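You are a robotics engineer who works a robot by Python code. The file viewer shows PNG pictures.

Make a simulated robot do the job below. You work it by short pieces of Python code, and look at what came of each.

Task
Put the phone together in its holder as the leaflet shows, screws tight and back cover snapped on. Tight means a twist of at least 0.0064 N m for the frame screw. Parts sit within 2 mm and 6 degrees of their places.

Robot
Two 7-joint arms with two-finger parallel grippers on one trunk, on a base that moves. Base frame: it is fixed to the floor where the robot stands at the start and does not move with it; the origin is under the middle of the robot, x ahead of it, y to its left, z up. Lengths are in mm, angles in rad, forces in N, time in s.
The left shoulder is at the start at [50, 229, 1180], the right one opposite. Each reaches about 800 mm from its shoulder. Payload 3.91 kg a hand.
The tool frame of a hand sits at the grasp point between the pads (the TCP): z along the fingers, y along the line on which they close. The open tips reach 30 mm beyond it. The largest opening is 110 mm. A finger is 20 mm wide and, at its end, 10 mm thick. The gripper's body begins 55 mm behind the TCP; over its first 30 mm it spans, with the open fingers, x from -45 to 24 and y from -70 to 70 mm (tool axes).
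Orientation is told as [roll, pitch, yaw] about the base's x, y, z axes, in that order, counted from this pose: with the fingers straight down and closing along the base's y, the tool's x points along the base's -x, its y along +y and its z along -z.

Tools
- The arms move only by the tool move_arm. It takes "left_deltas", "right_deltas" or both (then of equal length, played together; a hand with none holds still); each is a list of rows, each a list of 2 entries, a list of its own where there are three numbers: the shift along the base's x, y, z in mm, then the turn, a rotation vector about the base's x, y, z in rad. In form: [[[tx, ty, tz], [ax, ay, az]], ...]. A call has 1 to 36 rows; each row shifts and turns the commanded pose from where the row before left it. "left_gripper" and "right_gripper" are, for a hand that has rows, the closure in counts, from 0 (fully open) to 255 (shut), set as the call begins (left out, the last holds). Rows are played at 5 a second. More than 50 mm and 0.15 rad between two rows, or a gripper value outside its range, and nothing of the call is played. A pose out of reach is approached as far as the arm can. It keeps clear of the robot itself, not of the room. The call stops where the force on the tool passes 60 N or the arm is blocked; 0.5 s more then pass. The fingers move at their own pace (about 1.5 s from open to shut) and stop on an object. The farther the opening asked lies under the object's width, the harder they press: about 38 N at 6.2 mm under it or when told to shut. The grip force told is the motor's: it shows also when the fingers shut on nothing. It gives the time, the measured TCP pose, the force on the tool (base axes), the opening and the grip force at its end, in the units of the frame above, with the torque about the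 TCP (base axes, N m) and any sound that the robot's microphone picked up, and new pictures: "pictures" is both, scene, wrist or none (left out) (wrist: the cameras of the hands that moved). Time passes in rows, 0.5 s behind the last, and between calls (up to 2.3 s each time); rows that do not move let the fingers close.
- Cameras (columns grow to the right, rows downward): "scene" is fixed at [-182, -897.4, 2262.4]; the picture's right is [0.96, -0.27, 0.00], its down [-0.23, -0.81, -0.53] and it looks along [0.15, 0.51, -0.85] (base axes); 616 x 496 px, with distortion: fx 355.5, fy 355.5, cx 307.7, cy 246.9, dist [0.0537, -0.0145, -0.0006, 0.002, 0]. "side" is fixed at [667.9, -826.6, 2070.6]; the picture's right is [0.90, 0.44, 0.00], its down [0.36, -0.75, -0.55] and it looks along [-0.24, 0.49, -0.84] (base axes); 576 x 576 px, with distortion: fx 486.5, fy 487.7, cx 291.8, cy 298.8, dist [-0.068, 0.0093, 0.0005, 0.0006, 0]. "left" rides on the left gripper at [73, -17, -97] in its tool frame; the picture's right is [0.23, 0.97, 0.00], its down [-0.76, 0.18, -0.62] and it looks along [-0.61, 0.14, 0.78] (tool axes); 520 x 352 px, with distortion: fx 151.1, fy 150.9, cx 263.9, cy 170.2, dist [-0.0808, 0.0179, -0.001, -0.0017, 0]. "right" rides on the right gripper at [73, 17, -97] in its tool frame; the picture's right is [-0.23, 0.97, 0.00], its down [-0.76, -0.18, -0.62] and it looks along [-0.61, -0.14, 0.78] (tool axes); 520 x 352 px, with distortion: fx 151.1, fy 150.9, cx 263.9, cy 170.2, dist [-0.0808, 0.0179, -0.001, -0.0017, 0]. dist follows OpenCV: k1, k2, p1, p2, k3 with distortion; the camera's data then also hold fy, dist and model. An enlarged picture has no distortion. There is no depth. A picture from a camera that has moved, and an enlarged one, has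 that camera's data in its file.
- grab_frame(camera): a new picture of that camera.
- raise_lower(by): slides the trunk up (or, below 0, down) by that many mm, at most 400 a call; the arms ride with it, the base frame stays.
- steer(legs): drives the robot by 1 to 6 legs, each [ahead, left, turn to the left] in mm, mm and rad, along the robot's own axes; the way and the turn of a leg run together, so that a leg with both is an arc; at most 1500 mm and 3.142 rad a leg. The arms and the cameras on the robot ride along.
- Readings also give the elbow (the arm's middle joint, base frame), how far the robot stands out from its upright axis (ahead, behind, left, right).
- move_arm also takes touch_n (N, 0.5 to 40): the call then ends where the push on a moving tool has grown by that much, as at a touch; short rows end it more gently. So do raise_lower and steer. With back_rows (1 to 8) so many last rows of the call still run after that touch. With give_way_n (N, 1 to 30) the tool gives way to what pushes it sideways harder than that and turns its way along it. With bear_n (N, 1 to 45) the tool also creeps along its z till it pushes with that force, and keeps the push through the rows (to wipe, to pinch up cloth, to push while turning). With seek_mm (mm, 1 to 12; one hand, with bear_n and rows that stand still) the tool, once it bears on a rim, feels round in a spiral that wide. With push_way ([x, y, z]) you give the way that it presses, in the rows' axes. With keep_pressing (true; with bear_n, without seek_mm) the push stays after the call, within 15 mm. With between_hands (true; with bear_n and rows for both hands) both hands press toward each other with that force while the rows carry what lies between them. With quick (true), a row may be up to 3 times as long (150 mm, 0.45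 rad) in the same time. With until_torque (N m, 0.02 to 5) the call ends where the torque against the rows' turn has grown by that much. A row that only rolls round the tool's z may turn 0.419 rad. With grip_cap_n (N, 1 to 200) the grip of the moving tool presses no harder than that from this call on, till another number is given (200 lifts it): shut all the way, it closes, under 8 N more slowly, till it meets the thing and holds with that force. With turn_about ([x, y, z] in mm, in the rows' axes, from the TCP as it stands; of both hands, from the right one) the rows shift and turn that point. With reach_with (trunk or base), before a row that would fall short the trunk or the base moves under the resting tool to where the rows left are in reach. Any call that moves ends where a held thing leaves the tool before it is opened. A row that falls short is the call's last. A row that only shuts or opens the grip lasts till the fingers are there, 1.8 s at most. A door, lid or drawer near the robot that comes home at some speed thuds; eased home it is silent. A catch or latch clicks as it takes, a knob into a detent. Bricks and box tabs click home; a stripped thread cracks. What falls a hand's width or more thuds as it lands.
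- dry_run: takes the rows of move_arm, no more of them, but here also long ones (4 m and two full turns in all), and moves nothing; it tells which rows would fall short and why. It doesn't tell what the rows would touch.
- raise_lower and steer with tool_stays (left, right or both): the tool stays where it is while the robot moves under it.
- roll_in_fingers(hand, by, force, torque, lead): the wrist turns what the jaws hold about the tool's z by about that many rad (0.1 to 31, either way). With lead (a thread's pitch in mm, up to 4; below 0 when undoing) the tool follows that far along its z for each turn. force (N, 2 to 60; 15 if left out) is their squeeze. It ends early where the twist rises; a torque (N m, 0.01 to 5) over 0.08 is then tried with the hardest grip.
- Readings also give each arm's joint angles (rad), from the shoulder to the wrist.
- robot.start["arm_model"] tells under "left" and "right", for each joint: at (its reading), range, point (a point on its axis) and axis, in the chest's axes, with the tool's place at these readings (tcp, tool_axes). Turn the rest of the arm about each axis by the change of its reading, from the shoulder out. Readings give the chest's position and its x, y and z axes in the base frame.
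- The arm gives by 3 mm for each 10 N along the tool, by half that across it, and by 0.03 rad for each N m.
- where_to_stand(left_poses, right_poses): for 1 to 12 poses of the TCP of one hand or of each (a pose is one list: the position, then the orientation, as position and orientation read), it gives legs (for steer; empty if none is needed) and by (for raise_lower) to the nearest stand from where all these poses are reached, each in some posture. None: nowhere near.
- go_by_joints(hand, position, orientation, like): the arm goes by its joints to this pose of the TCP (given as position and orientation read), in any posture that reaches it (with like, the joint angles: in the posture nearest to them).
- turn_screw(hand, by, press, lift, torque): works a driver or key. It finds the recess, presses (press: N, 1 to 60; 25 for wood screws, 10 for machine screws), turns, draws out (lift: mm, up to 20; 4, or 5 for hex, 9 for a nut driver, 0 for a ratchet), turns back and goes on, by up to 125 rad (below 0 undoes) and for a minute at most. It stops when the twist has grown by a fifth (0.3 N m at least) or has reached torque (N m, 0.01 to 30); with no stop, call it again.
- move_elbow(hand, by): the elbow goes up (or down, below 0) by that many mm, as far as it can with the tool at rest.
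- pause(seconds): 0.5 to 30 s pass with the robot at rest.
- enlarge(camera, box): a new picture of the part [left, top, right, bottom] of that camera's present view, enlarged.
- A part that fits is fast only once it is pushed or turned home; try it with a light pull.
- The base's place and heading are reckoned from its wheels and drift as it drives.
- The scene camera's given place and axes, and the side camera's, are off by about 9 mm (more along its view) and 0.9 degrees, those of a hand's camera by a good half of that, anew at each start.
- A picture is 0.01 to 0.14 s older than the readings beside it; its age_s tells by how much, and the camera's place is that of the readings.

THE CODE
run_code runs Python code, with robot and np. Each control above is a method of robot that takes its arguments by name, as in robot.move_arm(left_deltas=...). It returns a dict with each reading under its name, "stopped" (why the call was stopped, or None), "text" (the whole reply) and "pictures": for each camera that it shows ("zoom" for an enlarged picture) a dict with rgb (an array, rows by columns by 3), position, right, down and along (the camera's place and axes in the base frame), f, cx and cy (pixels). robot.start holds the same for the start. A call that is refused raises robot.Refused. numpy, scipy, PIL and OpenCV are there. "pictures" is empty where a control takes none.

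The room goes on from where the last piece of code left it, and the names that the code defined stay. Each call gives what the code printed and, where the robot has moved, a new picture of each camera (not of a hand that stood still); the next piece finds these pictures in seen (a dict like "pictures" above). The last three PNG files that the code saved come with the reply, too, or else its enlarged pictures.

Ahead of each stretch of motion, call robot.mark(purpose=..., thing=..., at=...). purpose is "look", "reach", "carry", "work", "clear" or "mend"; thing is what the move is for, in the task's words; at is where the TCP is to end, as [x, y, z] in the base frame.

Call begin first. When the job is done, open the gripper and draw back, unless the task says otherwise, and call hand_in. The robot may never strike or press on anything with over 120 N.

Request:
begin()

```text
The code runs in /workdir/runs/start0.
time_s: 0.0
left_position: [353.0, 1.3, 1129.0]
left_orientation: [0.0, 0.0, 0.0]
left_force: [-0.4, -0.1, -0.5]
left_moment: [-0.03, 0.03, -0.02]
left_gripper_width: 110.0
left_grip_force: 0.1
left_joint angles: [1.932, 0.297, -1.497, 1.833, -1.189, 1.649, -1.576]
left_elbow: [332.9, 300.7, 1288.3]
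right_position: [319.3, -358.1, 1089.0]
right_orientation: [0.0, -0.001, 0.0]
right_force: [0.3, -0.5, 0.1]
right_moment: [0.01, -0.01, 0.0]
right_gripper_width: 109.9
right_grip_force: 0.1
right_joint angles: [0.888, 1.398, -0.464, 2.189, -1.403, 1.984, -2.379]
right_elbow: [105.8, -531.8, 1155.6]
trunk travel left (down, up): [-400.0, 103.0]
robot x, y, heading: [-4.3, 1.5, 0.002]
stands out: [406.0, 295.0, 352.0, 601.0]
chest position: [-0.9, 0.2, 1179.6]
chest axes: [[1.0, 0.0, 0.0], [0.0, 1.0, 0.0], [0.0, 0.0, 1.0]]
at 0 s; pictures: scene, right, left, side
```

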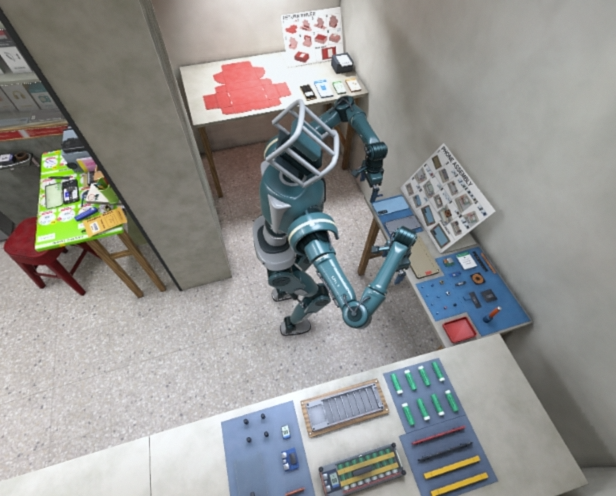

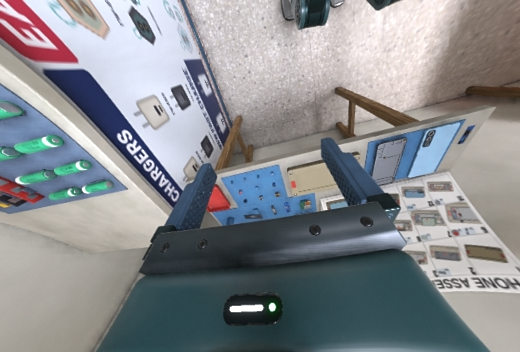

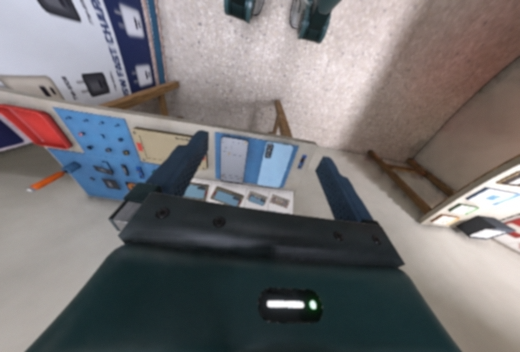

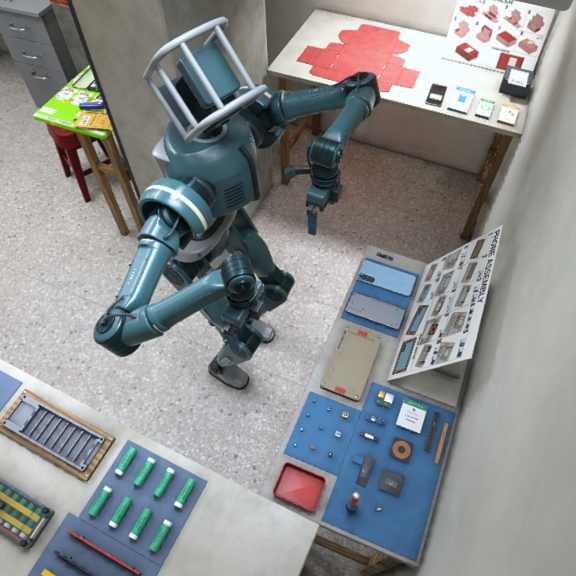

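```python
from PIL import Image
import cv2, json
def save(p,name,scale=1):
    a=p['rgb'] if isinstance(p,dict) else p
    im=Image.fromarray(np.asarray(a).astype(np.uint8))
    if scale!=1: im=im.resize((int(im.width*scale),int(im.height*scale)),Image.LANCZOS)
    im.save(name)
print(robot.start.keys())
for k,v in robot.start['pictures'].items():
    print(k,{kk:vv for kk,vv in v.items() if kk!='rgb'})
print(robot.start['arm_model'])
r=robot.enlarge(camera='scene',box=[395,135,505,255]); print(r['text']); z1=r['pictures']['zoom']; print(z1['rgb'].shape)
save(z1,'a.png')
r=robot.enlarge(camera='side',box=[380,220,510,390]); z2=r['pictures']['zoom']; save(z2,'b.png')
r=robot.enlarge(camera='side',box=[270,370,470,570]); z3=r['pictures']['zoom']; save(z3,'c.png')
```

```text
dict_keys(['stopped', 'text', 'time_s', 'left_position', 'left_orientation', 'left_force', 'left_moment', 'left_gripper_width', 'left_grip_force', 'left_joint angles', 'left_elbow', 'right_position', 'right_orientation', 'right_force', 'right_moment', 'right_gripper_width', 'right_grip_force', 'right_joint angles', 'right_elbow', 'trunk travel left (down, up)', 'robot x, y, heading', 'stands out', 'chest position', 'chest axes', 'pictures', 'arm_model'])
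scene {'position': array([-182. , -897.4, 2262.4]), 'right': array([ 0.9623, -0.272 ,  0.    ]), 'down': array([-0.2301, -0.814 , -0.5333]), 'along': array([ 0.1451,  0.5132, -0.8459]), 'f': 355.5, 'cx': 307.7, 'cy': 246.9, 'fy': 355.5, 'dist': array([ 0.0537, -0.0145, -0.0006,  0.002 ,  0.    ]), 'model': 'radial', 'age_s': 0.048}
right {'position': array([ 248.4, -340.8, 1185.4]), 'right': array([ 2.273e-01,  9.738e-01, -6.000e-04]), 'down': array([ 0.7609, -0.1773,  0.6242]), 'along': array([ 0.6078, -0.1424, -0.7812]), 'f': 151.1, 'cx': 263.9, 'cy': 170.2, 'fy': 150.9, 'dist': array([-0.0808,  0.0179, -0.001 , -0.0017,  0.    ]), 'model': 'radial', 'age_s': 0.049}
left {'position': array([ 280. ,  -16.2, 1226.7]), 'right': array([-0.2271,  0.9739, -0.001 ]), 'down': array([0.7613, 0.1782, 0.6234]), 'along': array([ 0.6073,  0.1408, -0.7819]), 'f': 151.1, 'cx': 263.9, 'cy': 170.2, 'fy': 150.9, 'dist': array([-0.0808,  0.0179, -0.001 , -0.0017,  0.    ]), 'model': 'radial', 'age_s': 0.023}
side {'position': array([ 667.9, -826.6, 2070.6]), 'right': array([0.9002, 0.4355, 0.    ]), 'down': array([ 0.3638, -0.752 , -0.5497]), 'along': array([-0.2394,  0.4948, -0.8353]), 'f': 486.5, 'cx': 291.8, 'cy': 298.8, 'fy': 487.7, 'dist': array([-0.068 ,  0.0093,  0.0005,  0.0006,  0.    ]), 'model': 'radial', 'age_s': 0.042}
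{'left': {'at': [1.93295, 0.29636, -1.49697, 1.83294, -1.18857, 1.64916, -1.57603], 'range': [[-1.15192, 2.96706], [-0.40143, 2.56563], [-2.56563, 2.56563], [0.03491, 2.51327], [-2.86234, 2.86234], [-2.00713, 2.00713], [-3.00197, 3.00197]], 'point': [[50.0, 164.6, 0.0], [50.0, 229.0, 0.0], [133.2, 256.2, 31.5], [332.2, 300.4, 108.5], [351.3, 205.4, 123.5], [352.5, 2.1, 139.5], [352.5, 2.1, 84.5]], 'axis': [[0.0, -1.0, 0.0], [-0.3543, 0.0, 0.9351], [-0.8944, -0.292, -0.3388], [0.3735, -0.0706, -0.9249], [-0.006, 0.9969, -0.0785], [1.0, 0.006, 0.0001], [-0.0001, 0.0002, 1.0]], 'slides': [False, False, False, False, False, False, False], 'tcp': [352.6, 2.0, -50.5], 'tool_axes': [[-1.0, -0.0007, -0.0001], [-0.0007, 1.0, -0.0002], [0.0001, -0.0002, -1.0]]}, 'right': {'at': [0.88855, 1.39871, -0.46356, 2.18864, -1.40272, 1.98461, -2.37819], 'range': [[-1.15192, 2.96706], [-0.40143, 2.56563], [-2.56563, 2.56563], [0.03491, 2.51327], [-2.86234, 2.86234], [-2.00713, 2.00713], [-3.00197, 3.00197]], 'point': [[50.0, -164.6, 0.0], [50.0, -229.0, 0.0], [62.4, -320.6, -10.0], [109.3, -532.9, -25.1], [185.5, -487.3, 16.5], [320.4, -358.1, 98.5], [320.4, -358.2, 43.5]], 'axis': [[0.0, -1.0, 0.0], [-0.6305, 0.0, -0.7762], [0.1329, -0.9852, -0.108], [-0.402, -0.1532, 0.9027], [0.6615, 0.6331, 0.402], [-0.6914, 0.7225, -0.0001], [0.0, -0.0001, -1.0]], 'slides': [False, False, False, False, False, False, False], 'tcp': [320.4, -358.2, -91.5], 'tool_axes': [[-1.0, 0.0, 0.0], [0.0, 1.0, -0.0001], [0.0, -0.0001, -1.0]]}}
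4.21 times; it has an f, cx and cy of its own
(500, 616, 3)
at 0 s; pictures: a.png, b.png, c.png
```

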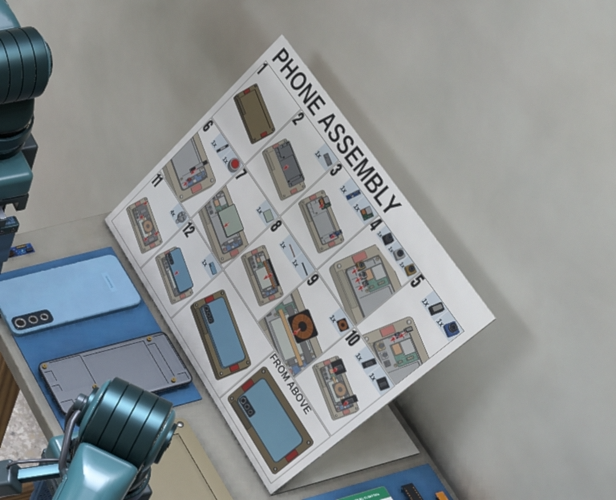

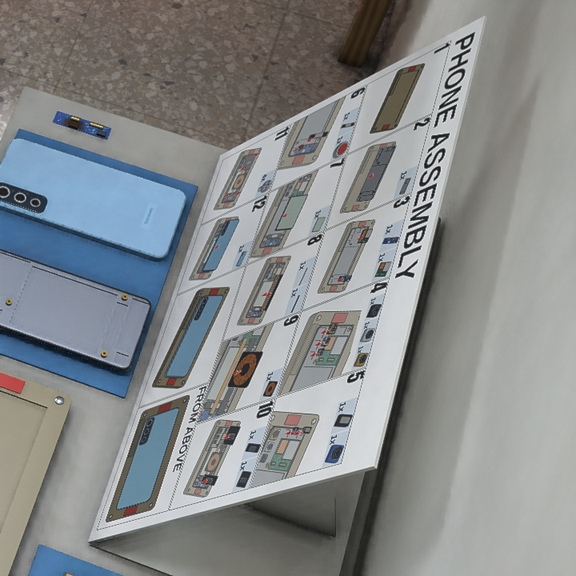

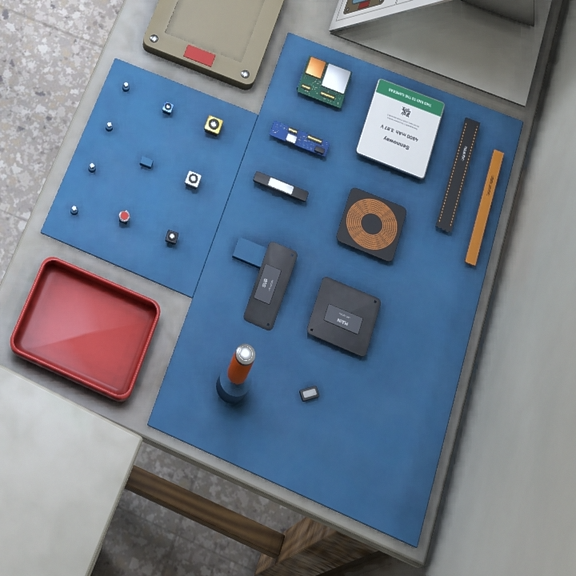

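```python
def zoom(cam,cx,cy,w=None):
    W,H={'scene':(616,496),'side':(576,576),'left':(520,352),'right':(520,352)}[cam]
    w=w or W/6
    h=w*H/W
    r=robot.enlarge(camera=cam,box=[int(round(cx-w/2)),int(round(cy-h/2)),int(round(cx+w/2)),int(round(cy+h/2))])
    return r['pictures']['zoom']
def proj(p,X):
    X=np.atleast_2d(np.array(X,float))-p['position']
    x=X@p['right'];y=X@p['down'];z=X@p['along']
    x=x/z;y=y/z
    d=p.get('dist',None)
    if d is not None:
        r2=x*x+y*y
        k=1+d[0]*r2+d[1]*r2*r2+d[4]*r2**3
        x,y=x*k+2*d[2]*x*y+d[3]*(r2+2*x*x), y*k+d[2]*(r2+2*y*y)+2*d[3]*x*y
    return np.stack([p['f']*x+p['cx'],p.get('fy',p['f'])*y+p['cy']],-1)
def ray(p,u,v):
    x=(u-p['cx'])/p['f'];y=(v-p['cy'])/p.get('fy',p['f'])
    d=p.get('dist',None)
    if d is not None:
        x0,y0=x,y
        for i in range(60):
            r2=x*x+y*y
            k=1+d[0]*r2+d[1]*r2*r2+d[4]*r2**3
            x,y=(x0-(2*d[2]*x*y+d[3]*(r2+2*x*x)))/k,(y0-(d[2]*(r2+2*y*y)+2*d[3]*x*y))/k
    r=p['right']*x+p['down']*y+p['along']
    return r/np.linalg.norm(r)
def onz(p,u,v,z):
    r=ray(p,u,v);return p['position']+r*(z-p['position'][2])/r[2]
def tri(obs):
    A=np.zeros((3,3));b=np.zeros(3)
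    for p,u,v in obs:
        r=ray(p,u,v);M=np.eye(3)-np.outer(r,r);A+=M;b+=M@p['position']
    X=np.linalg.solve(A,b)
    return X,[np.linalg.norm(np.cross(X-p['position'],ray(p,u,v))) for p,u,v in obs]
print({k:v for k,v in z1.items() if k!='rgb'})
for a,b in [((283,36),(486,17)),((495,319),(376,470)),((272,494),(89,543)),((105,219),(221,155))]:
    print(tri([(z1,*a),(z2,*b)]))
za=zoom('scene',448,195,102);print(za['rgb'].shape,za['f']);save(za,'a.png',2)
za=zoom('scene',448,195,50);print(za['rgb'].shape,za['f']);save(za,'b.png',1)
```

```text
{'position': array([-182. , -897.4, 2262.4]), 'right': array([ 0.9623, -0.272 ,  0.    ]), 'down': array([-0.2301, -0.814 , -0.5333]), 'along': array([ 0.1451,  0.5132, -0.8459]), 'f': 1496.0, 'cx': -281.8, 'cy': 466.2, 'age_s': 0.048}
(array([ 797.46157094,  206.39061335, 1090.37188095]), [np.float64(9.568235503859519), np.float64(9.568235503859531)])
(array([ 823.22407206, -211.45214066, 1071.29484954]), [np.float64(6.372825826468123), np.float64(6.372825826467958)])
(array([ 666.26214006, -214.88795197,  804.39249105]), [np.float64(4.999966914634939), np.float64(4.99996691463496)])
(array([644.07546119, 211.38798221, 818.91759099]), [np.float64(7.155817557639063), np.float64(7.155817557639152)])
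(500, 616, 3) 2182.6
(500, 616, 3) 4473.4
at 0 s; pictures: a.png, b.png
```

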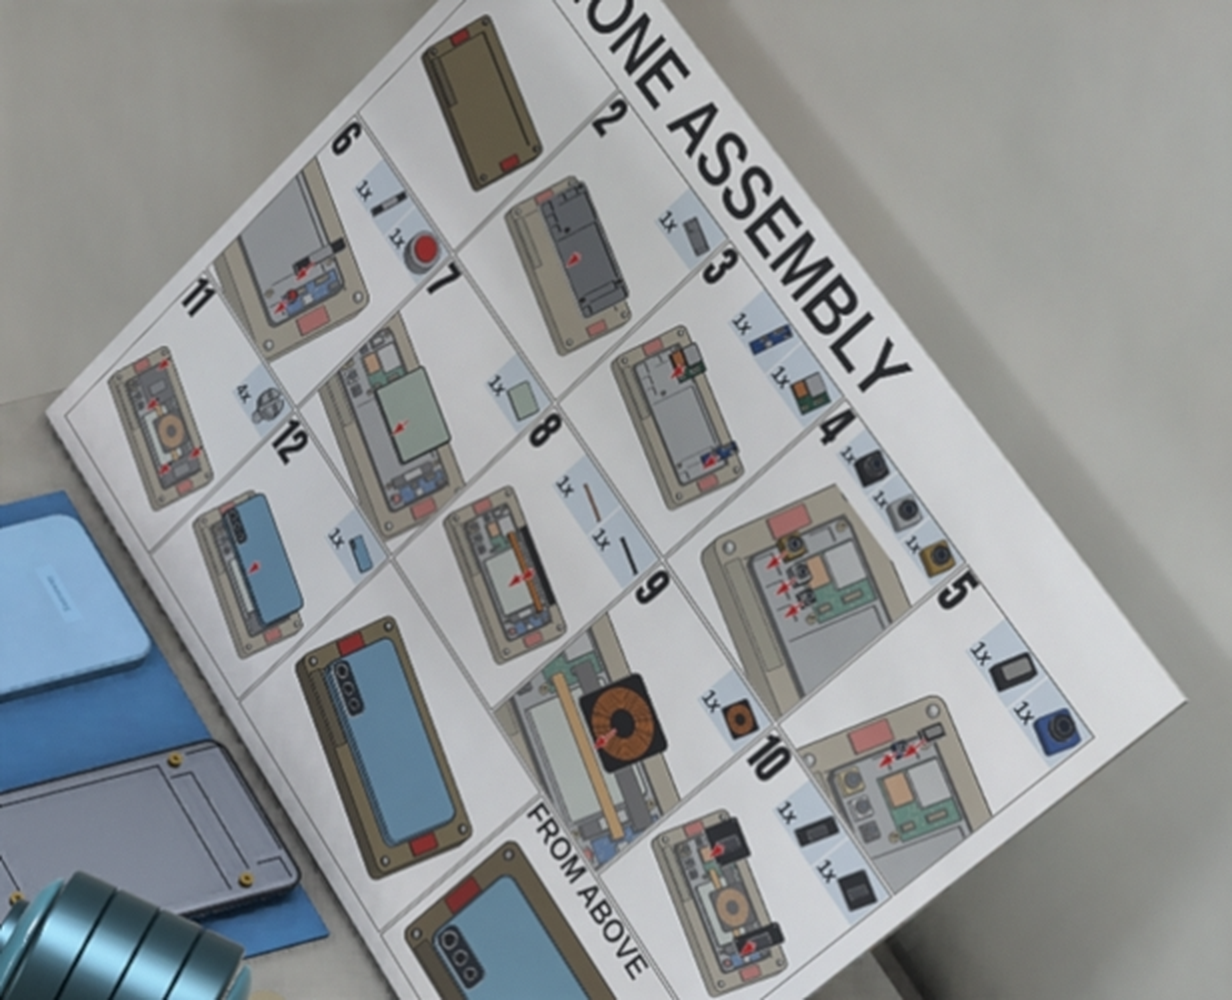

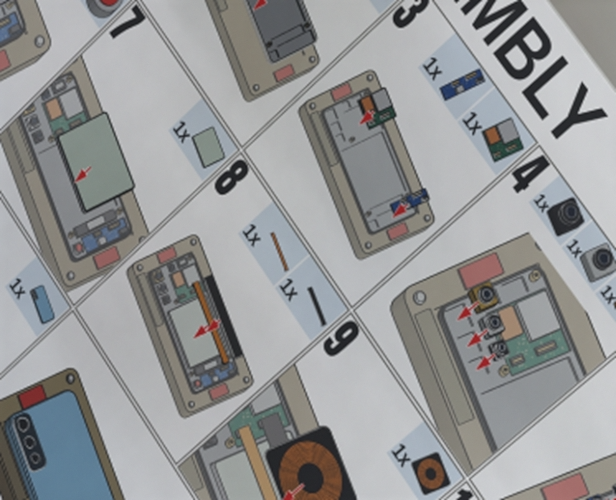

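```python
def norm(p,u,v): return ((u-p['cx'])/p['f'],(v-p['cy'])/p['f'])
def leafH(z,cs):
    src=np.float32([[0,0],[420,0],[420,297],[0,297]])
    dst=np.float32([norm(z,*c) for c in cs])
    return cv2.getPerspectiveTransform(src,dst)
Hs={'scene':leafH(z1,[(283,36),(495,319),(272,494),(105,219)]),'side':leafH(z2,[(486,17),(376,470),(89,543),(221,155)])}
def leaf(cam,x0,y0,x1,y1,s):
    H=Hs[cam];P=robot.start['pictures'][cam]
    c=cv2.perspectiveTransform(np.float32([[[x0,y0],[x1,y0],[x1,y1],[x0,y1]]]),H)[0]
    W=[P['position']+P['right']*a+P['down']*b+P['along'] for a,b in c]
    uv=proj(P,W);lo=uv.min(0)-1;hi=uv.max(0)+1
    z=robot.enlarge(camera=cam,box=[int(lo[0]),int(lo[1]),int(hi[0]+1),int(hi[1]+1)])['pictures']['zoom']
    K=np.array([[z['f'],0,z['cx']],[0,z['f'],z['cy']],[0,0,1]])
    S=np.array([[1/s,0,x0],[0,1/s,y0],[0,0,1]])
    return cv2.warpPerspective(z['rgb'],K@H@S,(int((x1-x0)*s),int((y1-y0)*s)),flags=cv2.INTER_CUBIC|cv2.WARP_INVERSE_MAP)
save(leaf('scene',0,0,420,297,3),'a.png')
save(np.hstack([leaf('scene',10+80*i,30,90+80*i,125,8) for i in (1,2)]),'b.png')
save(np.hstack([leaf('scene',10+80*i,30,90+80*i,125,8) for i in (3,4)]),'c.png')
```

```text
at 0 s; pictures: a.png, b.png, c.png
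```

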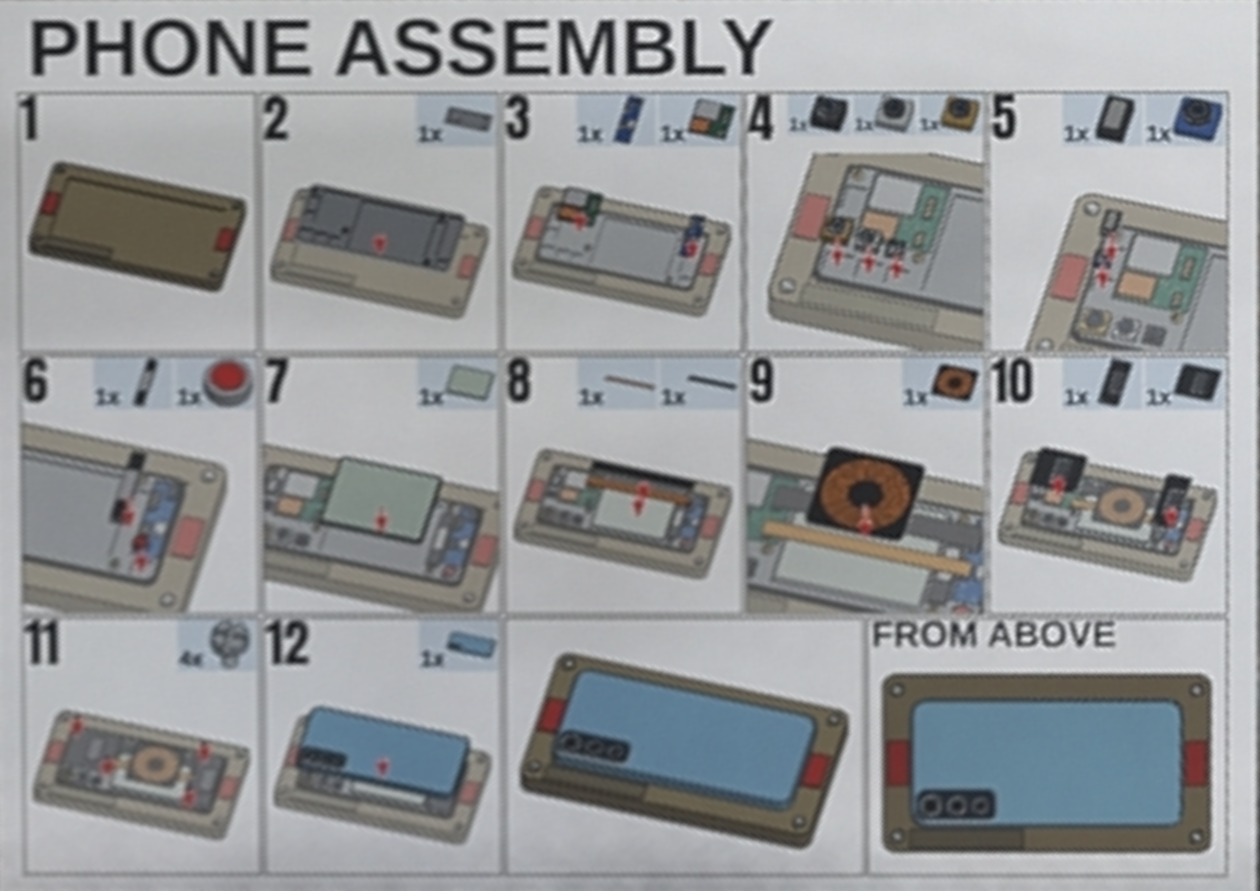

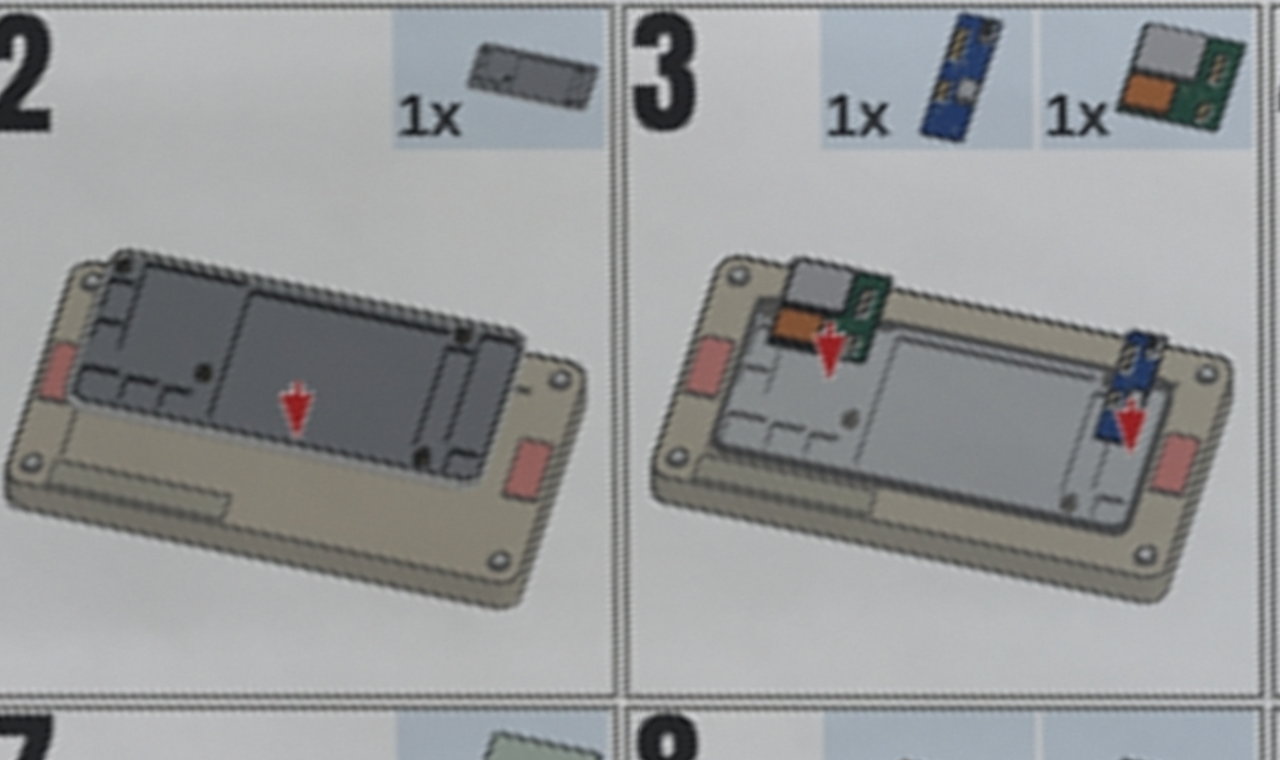

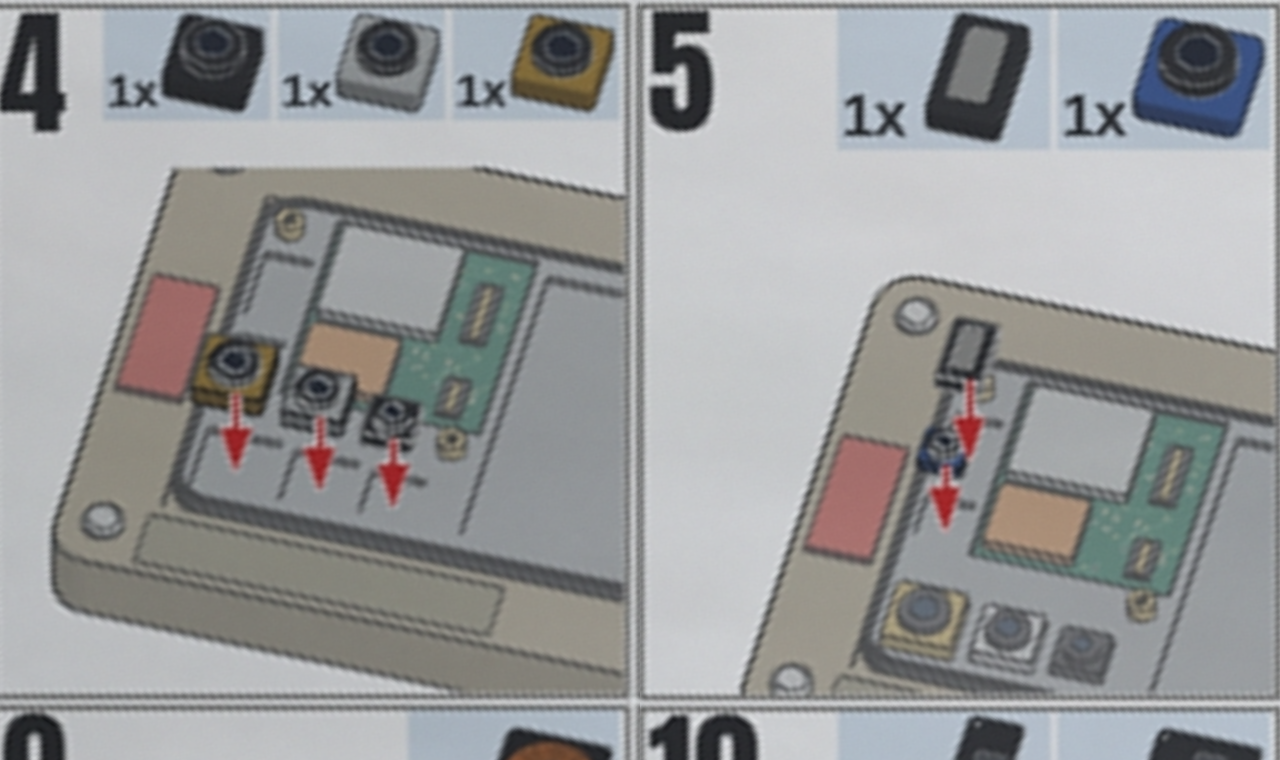

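```python
def pan(i,j,s=8,cam='scene'): return leaf(cam,6+81*i,31+87*j,6+81*(i+1),31+87*(j+1),s)
save(np.hstack([pan(0,1),pan(1,1)]),'a.png')
save(np.hstack([pan(2,1),pan(3,1)]),'b.png')
save(np.hstack([pan(4,1),pan(0,2)]),'c.png')
```

```text
at 0 s; pictures: a.png, b.png, c.png
```

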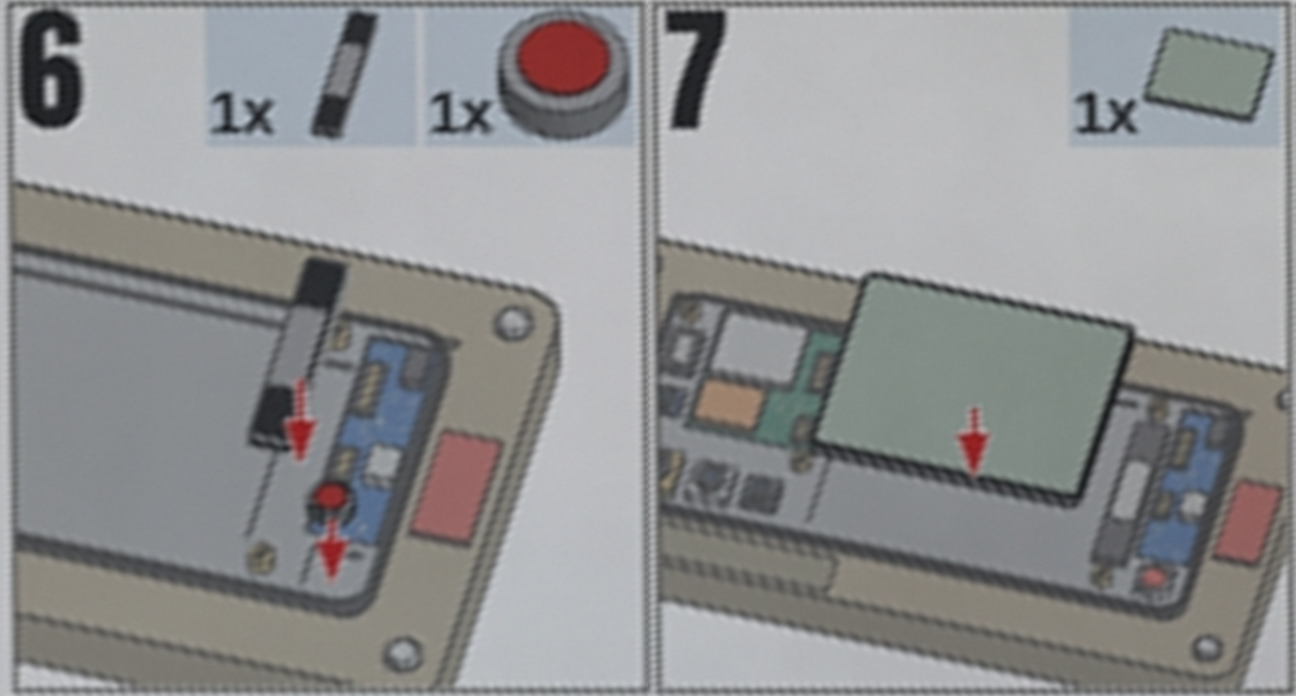

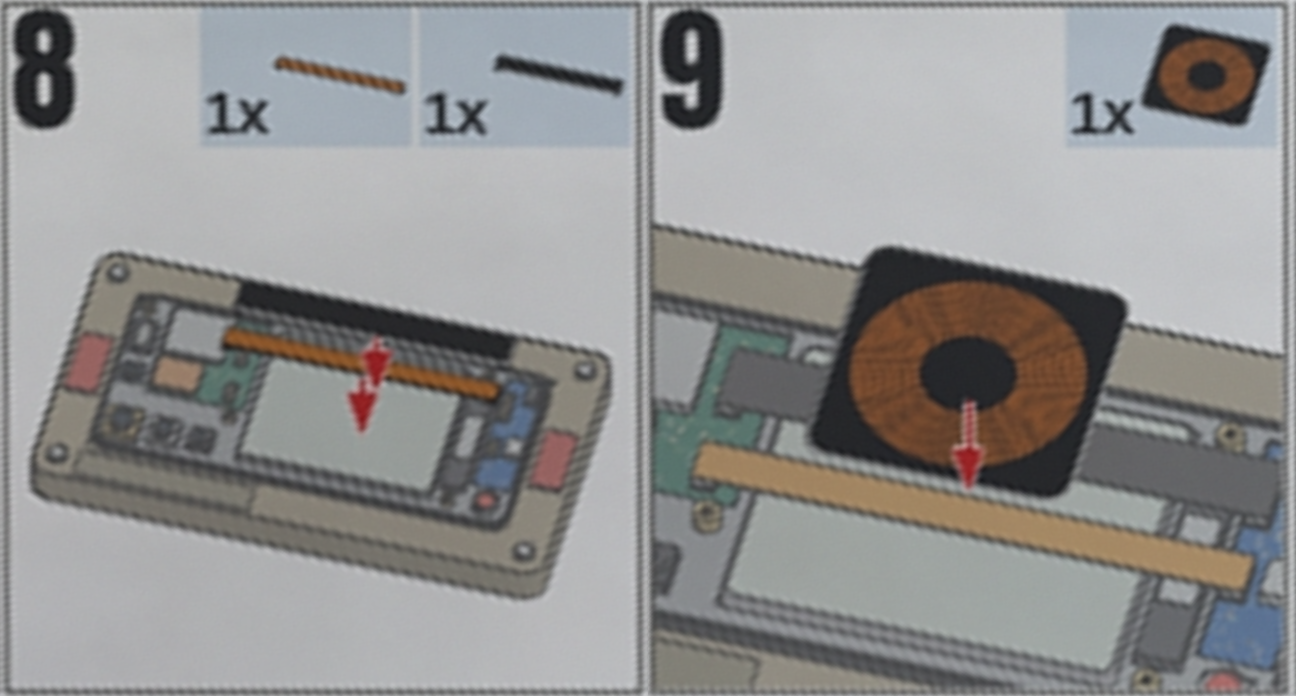

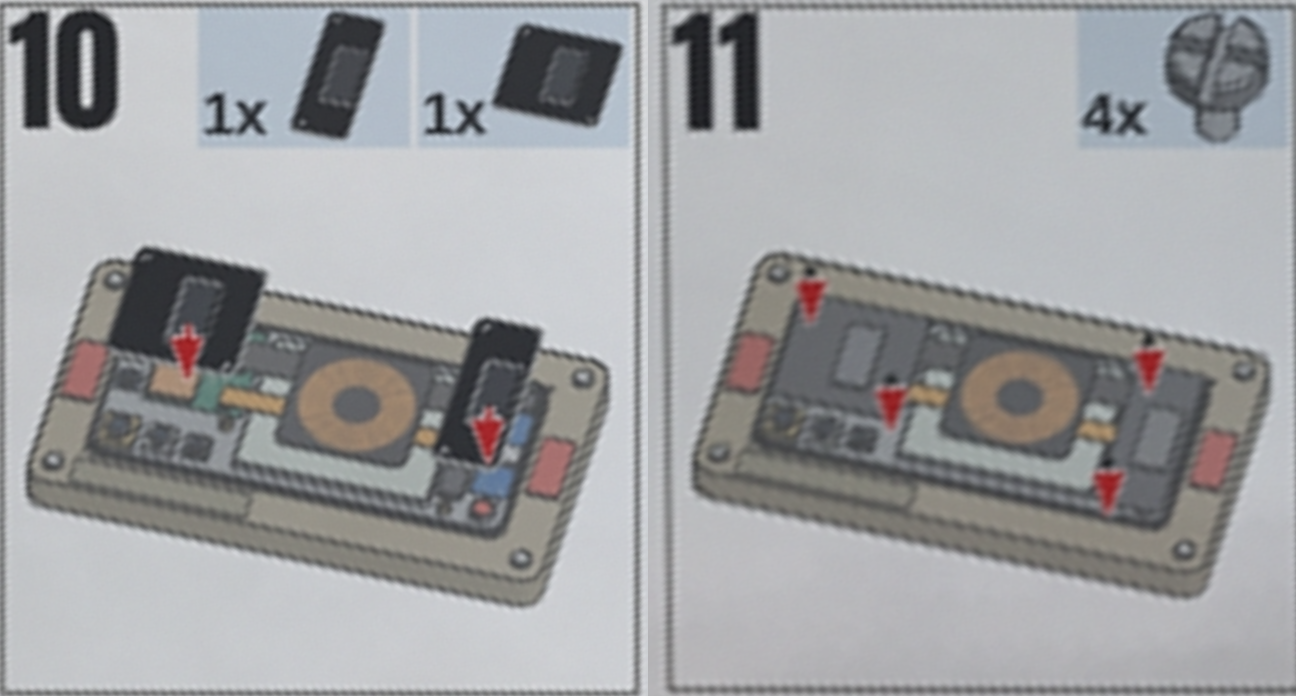

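```python
save(zoom('side',350,360,96),'a.png',2)
save(zoom('side',380,295,96),'b.png',2)
save(zoom('side',320,430,90),'c.png',2)
```

```text
at 0 s; pictures: a.png, b.png, c.png
```

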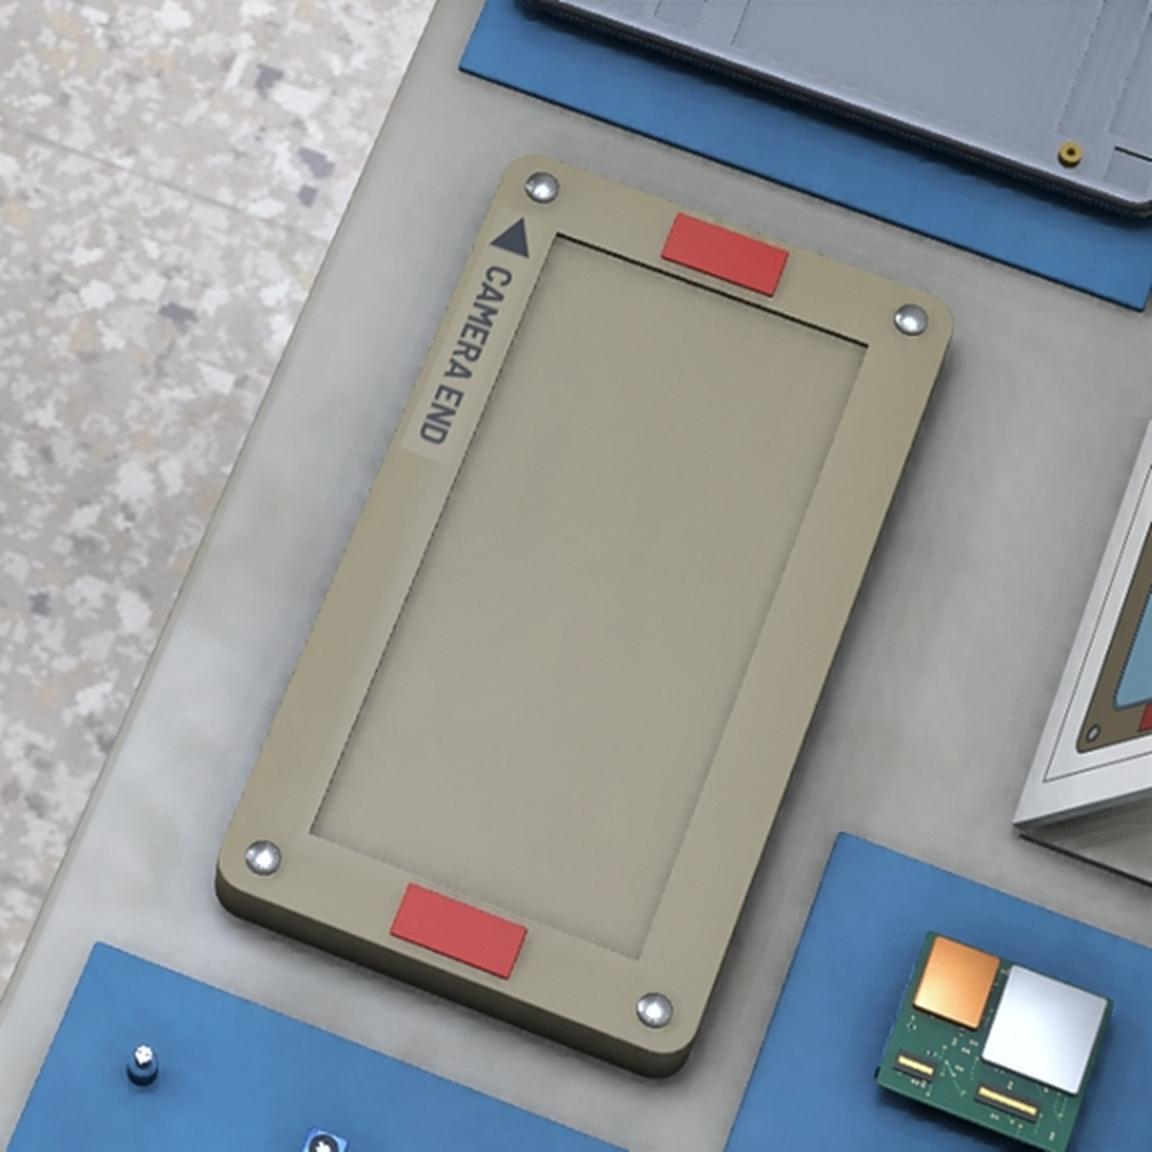

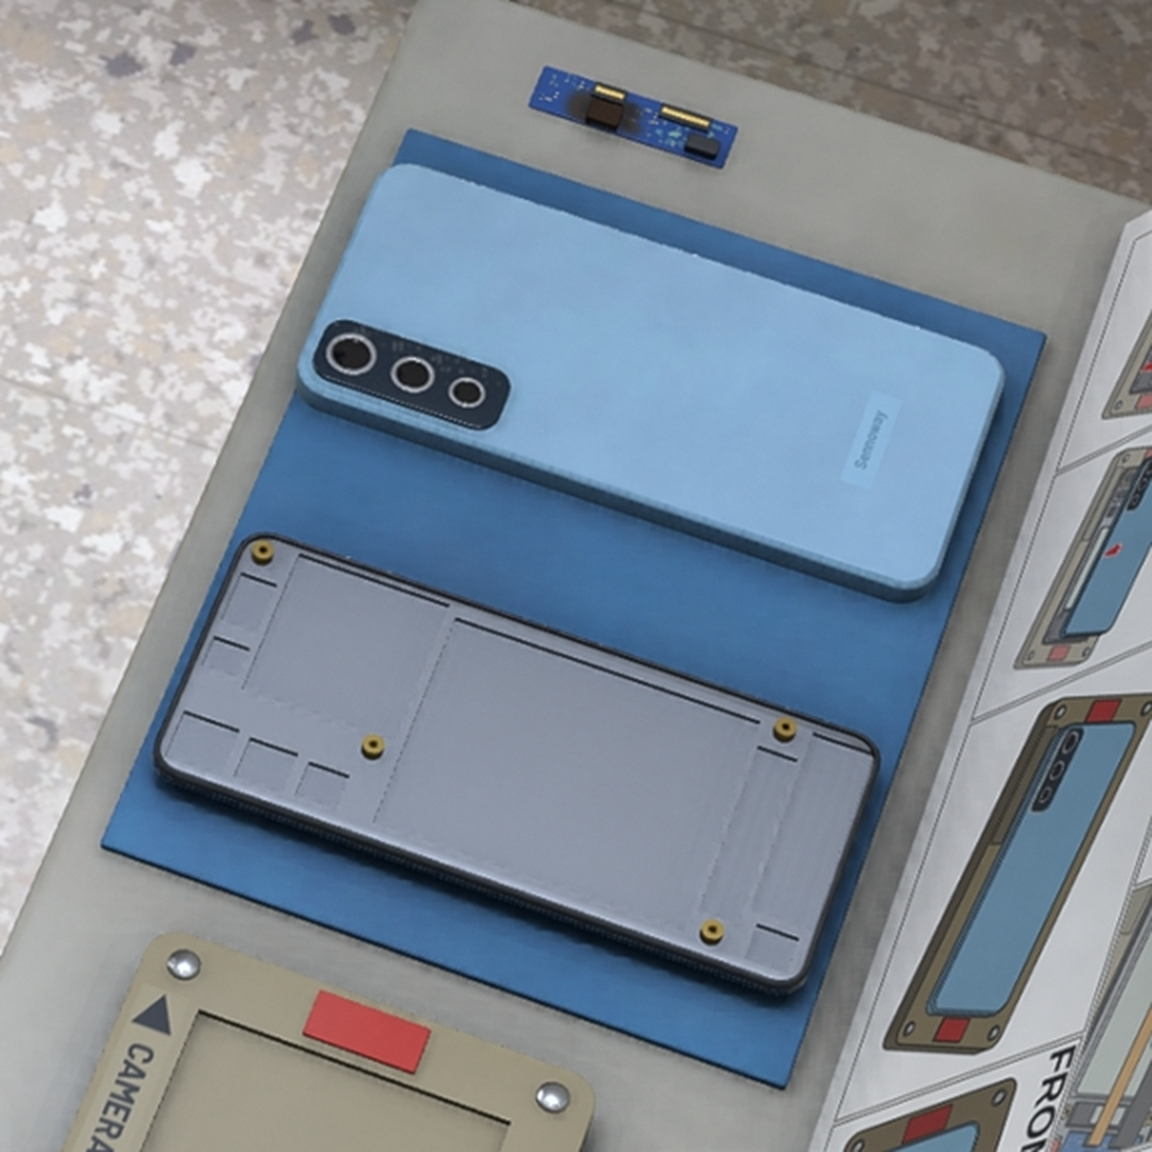

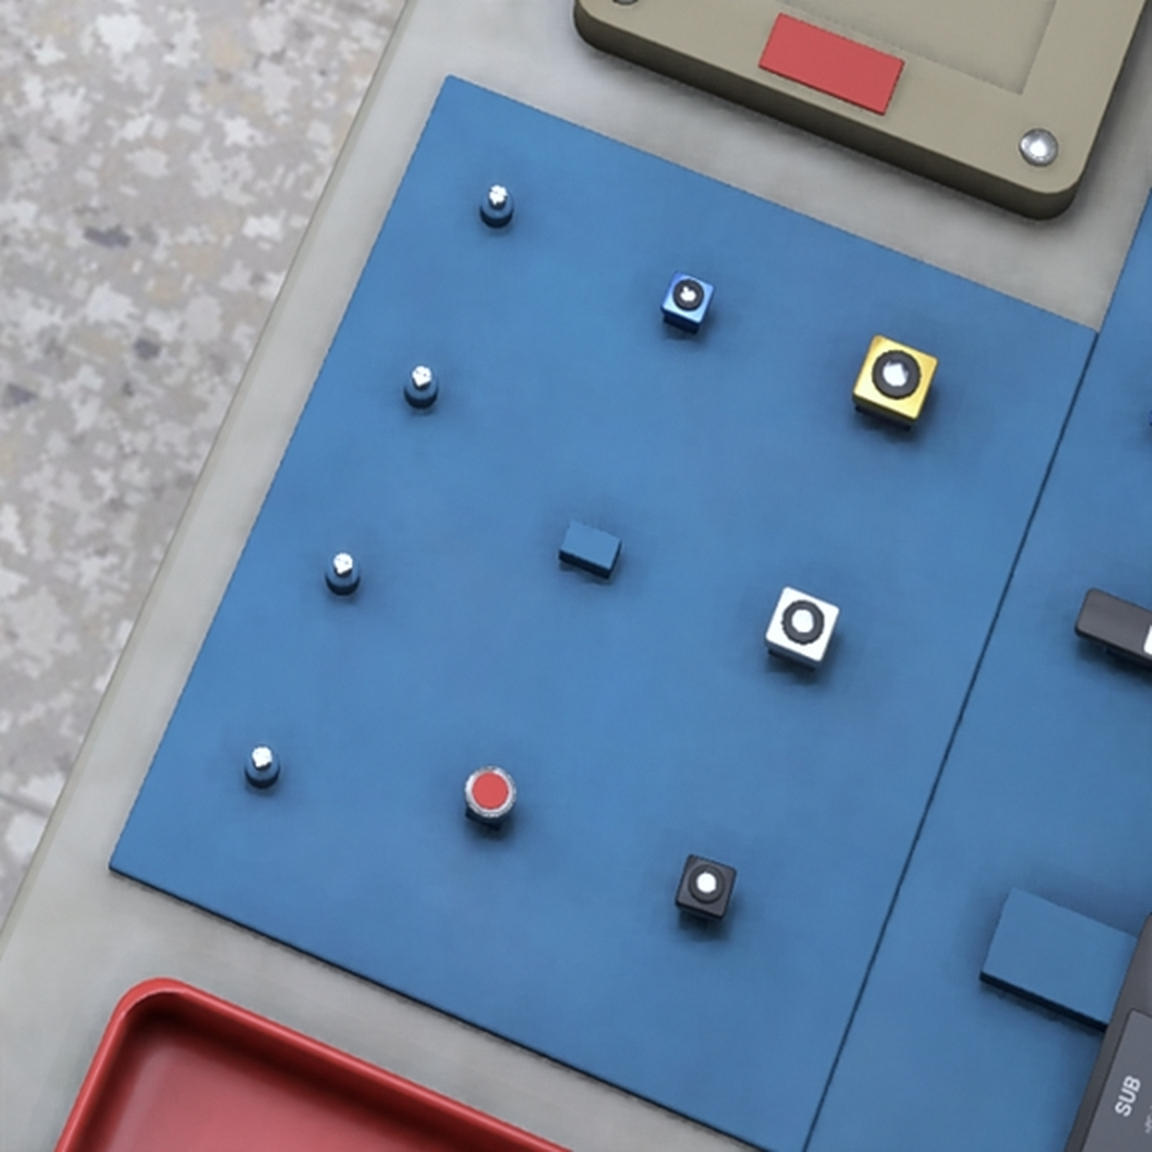

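```python
save(zoom('side',405,420,96),'a.png',2)
save(zoom('side',375,485,90),'b.png',2)
save(zoom('scene',470,295,110),'c.png',2)
```

```text
at 0 s; pictures: a.png, b.png, c.png
```

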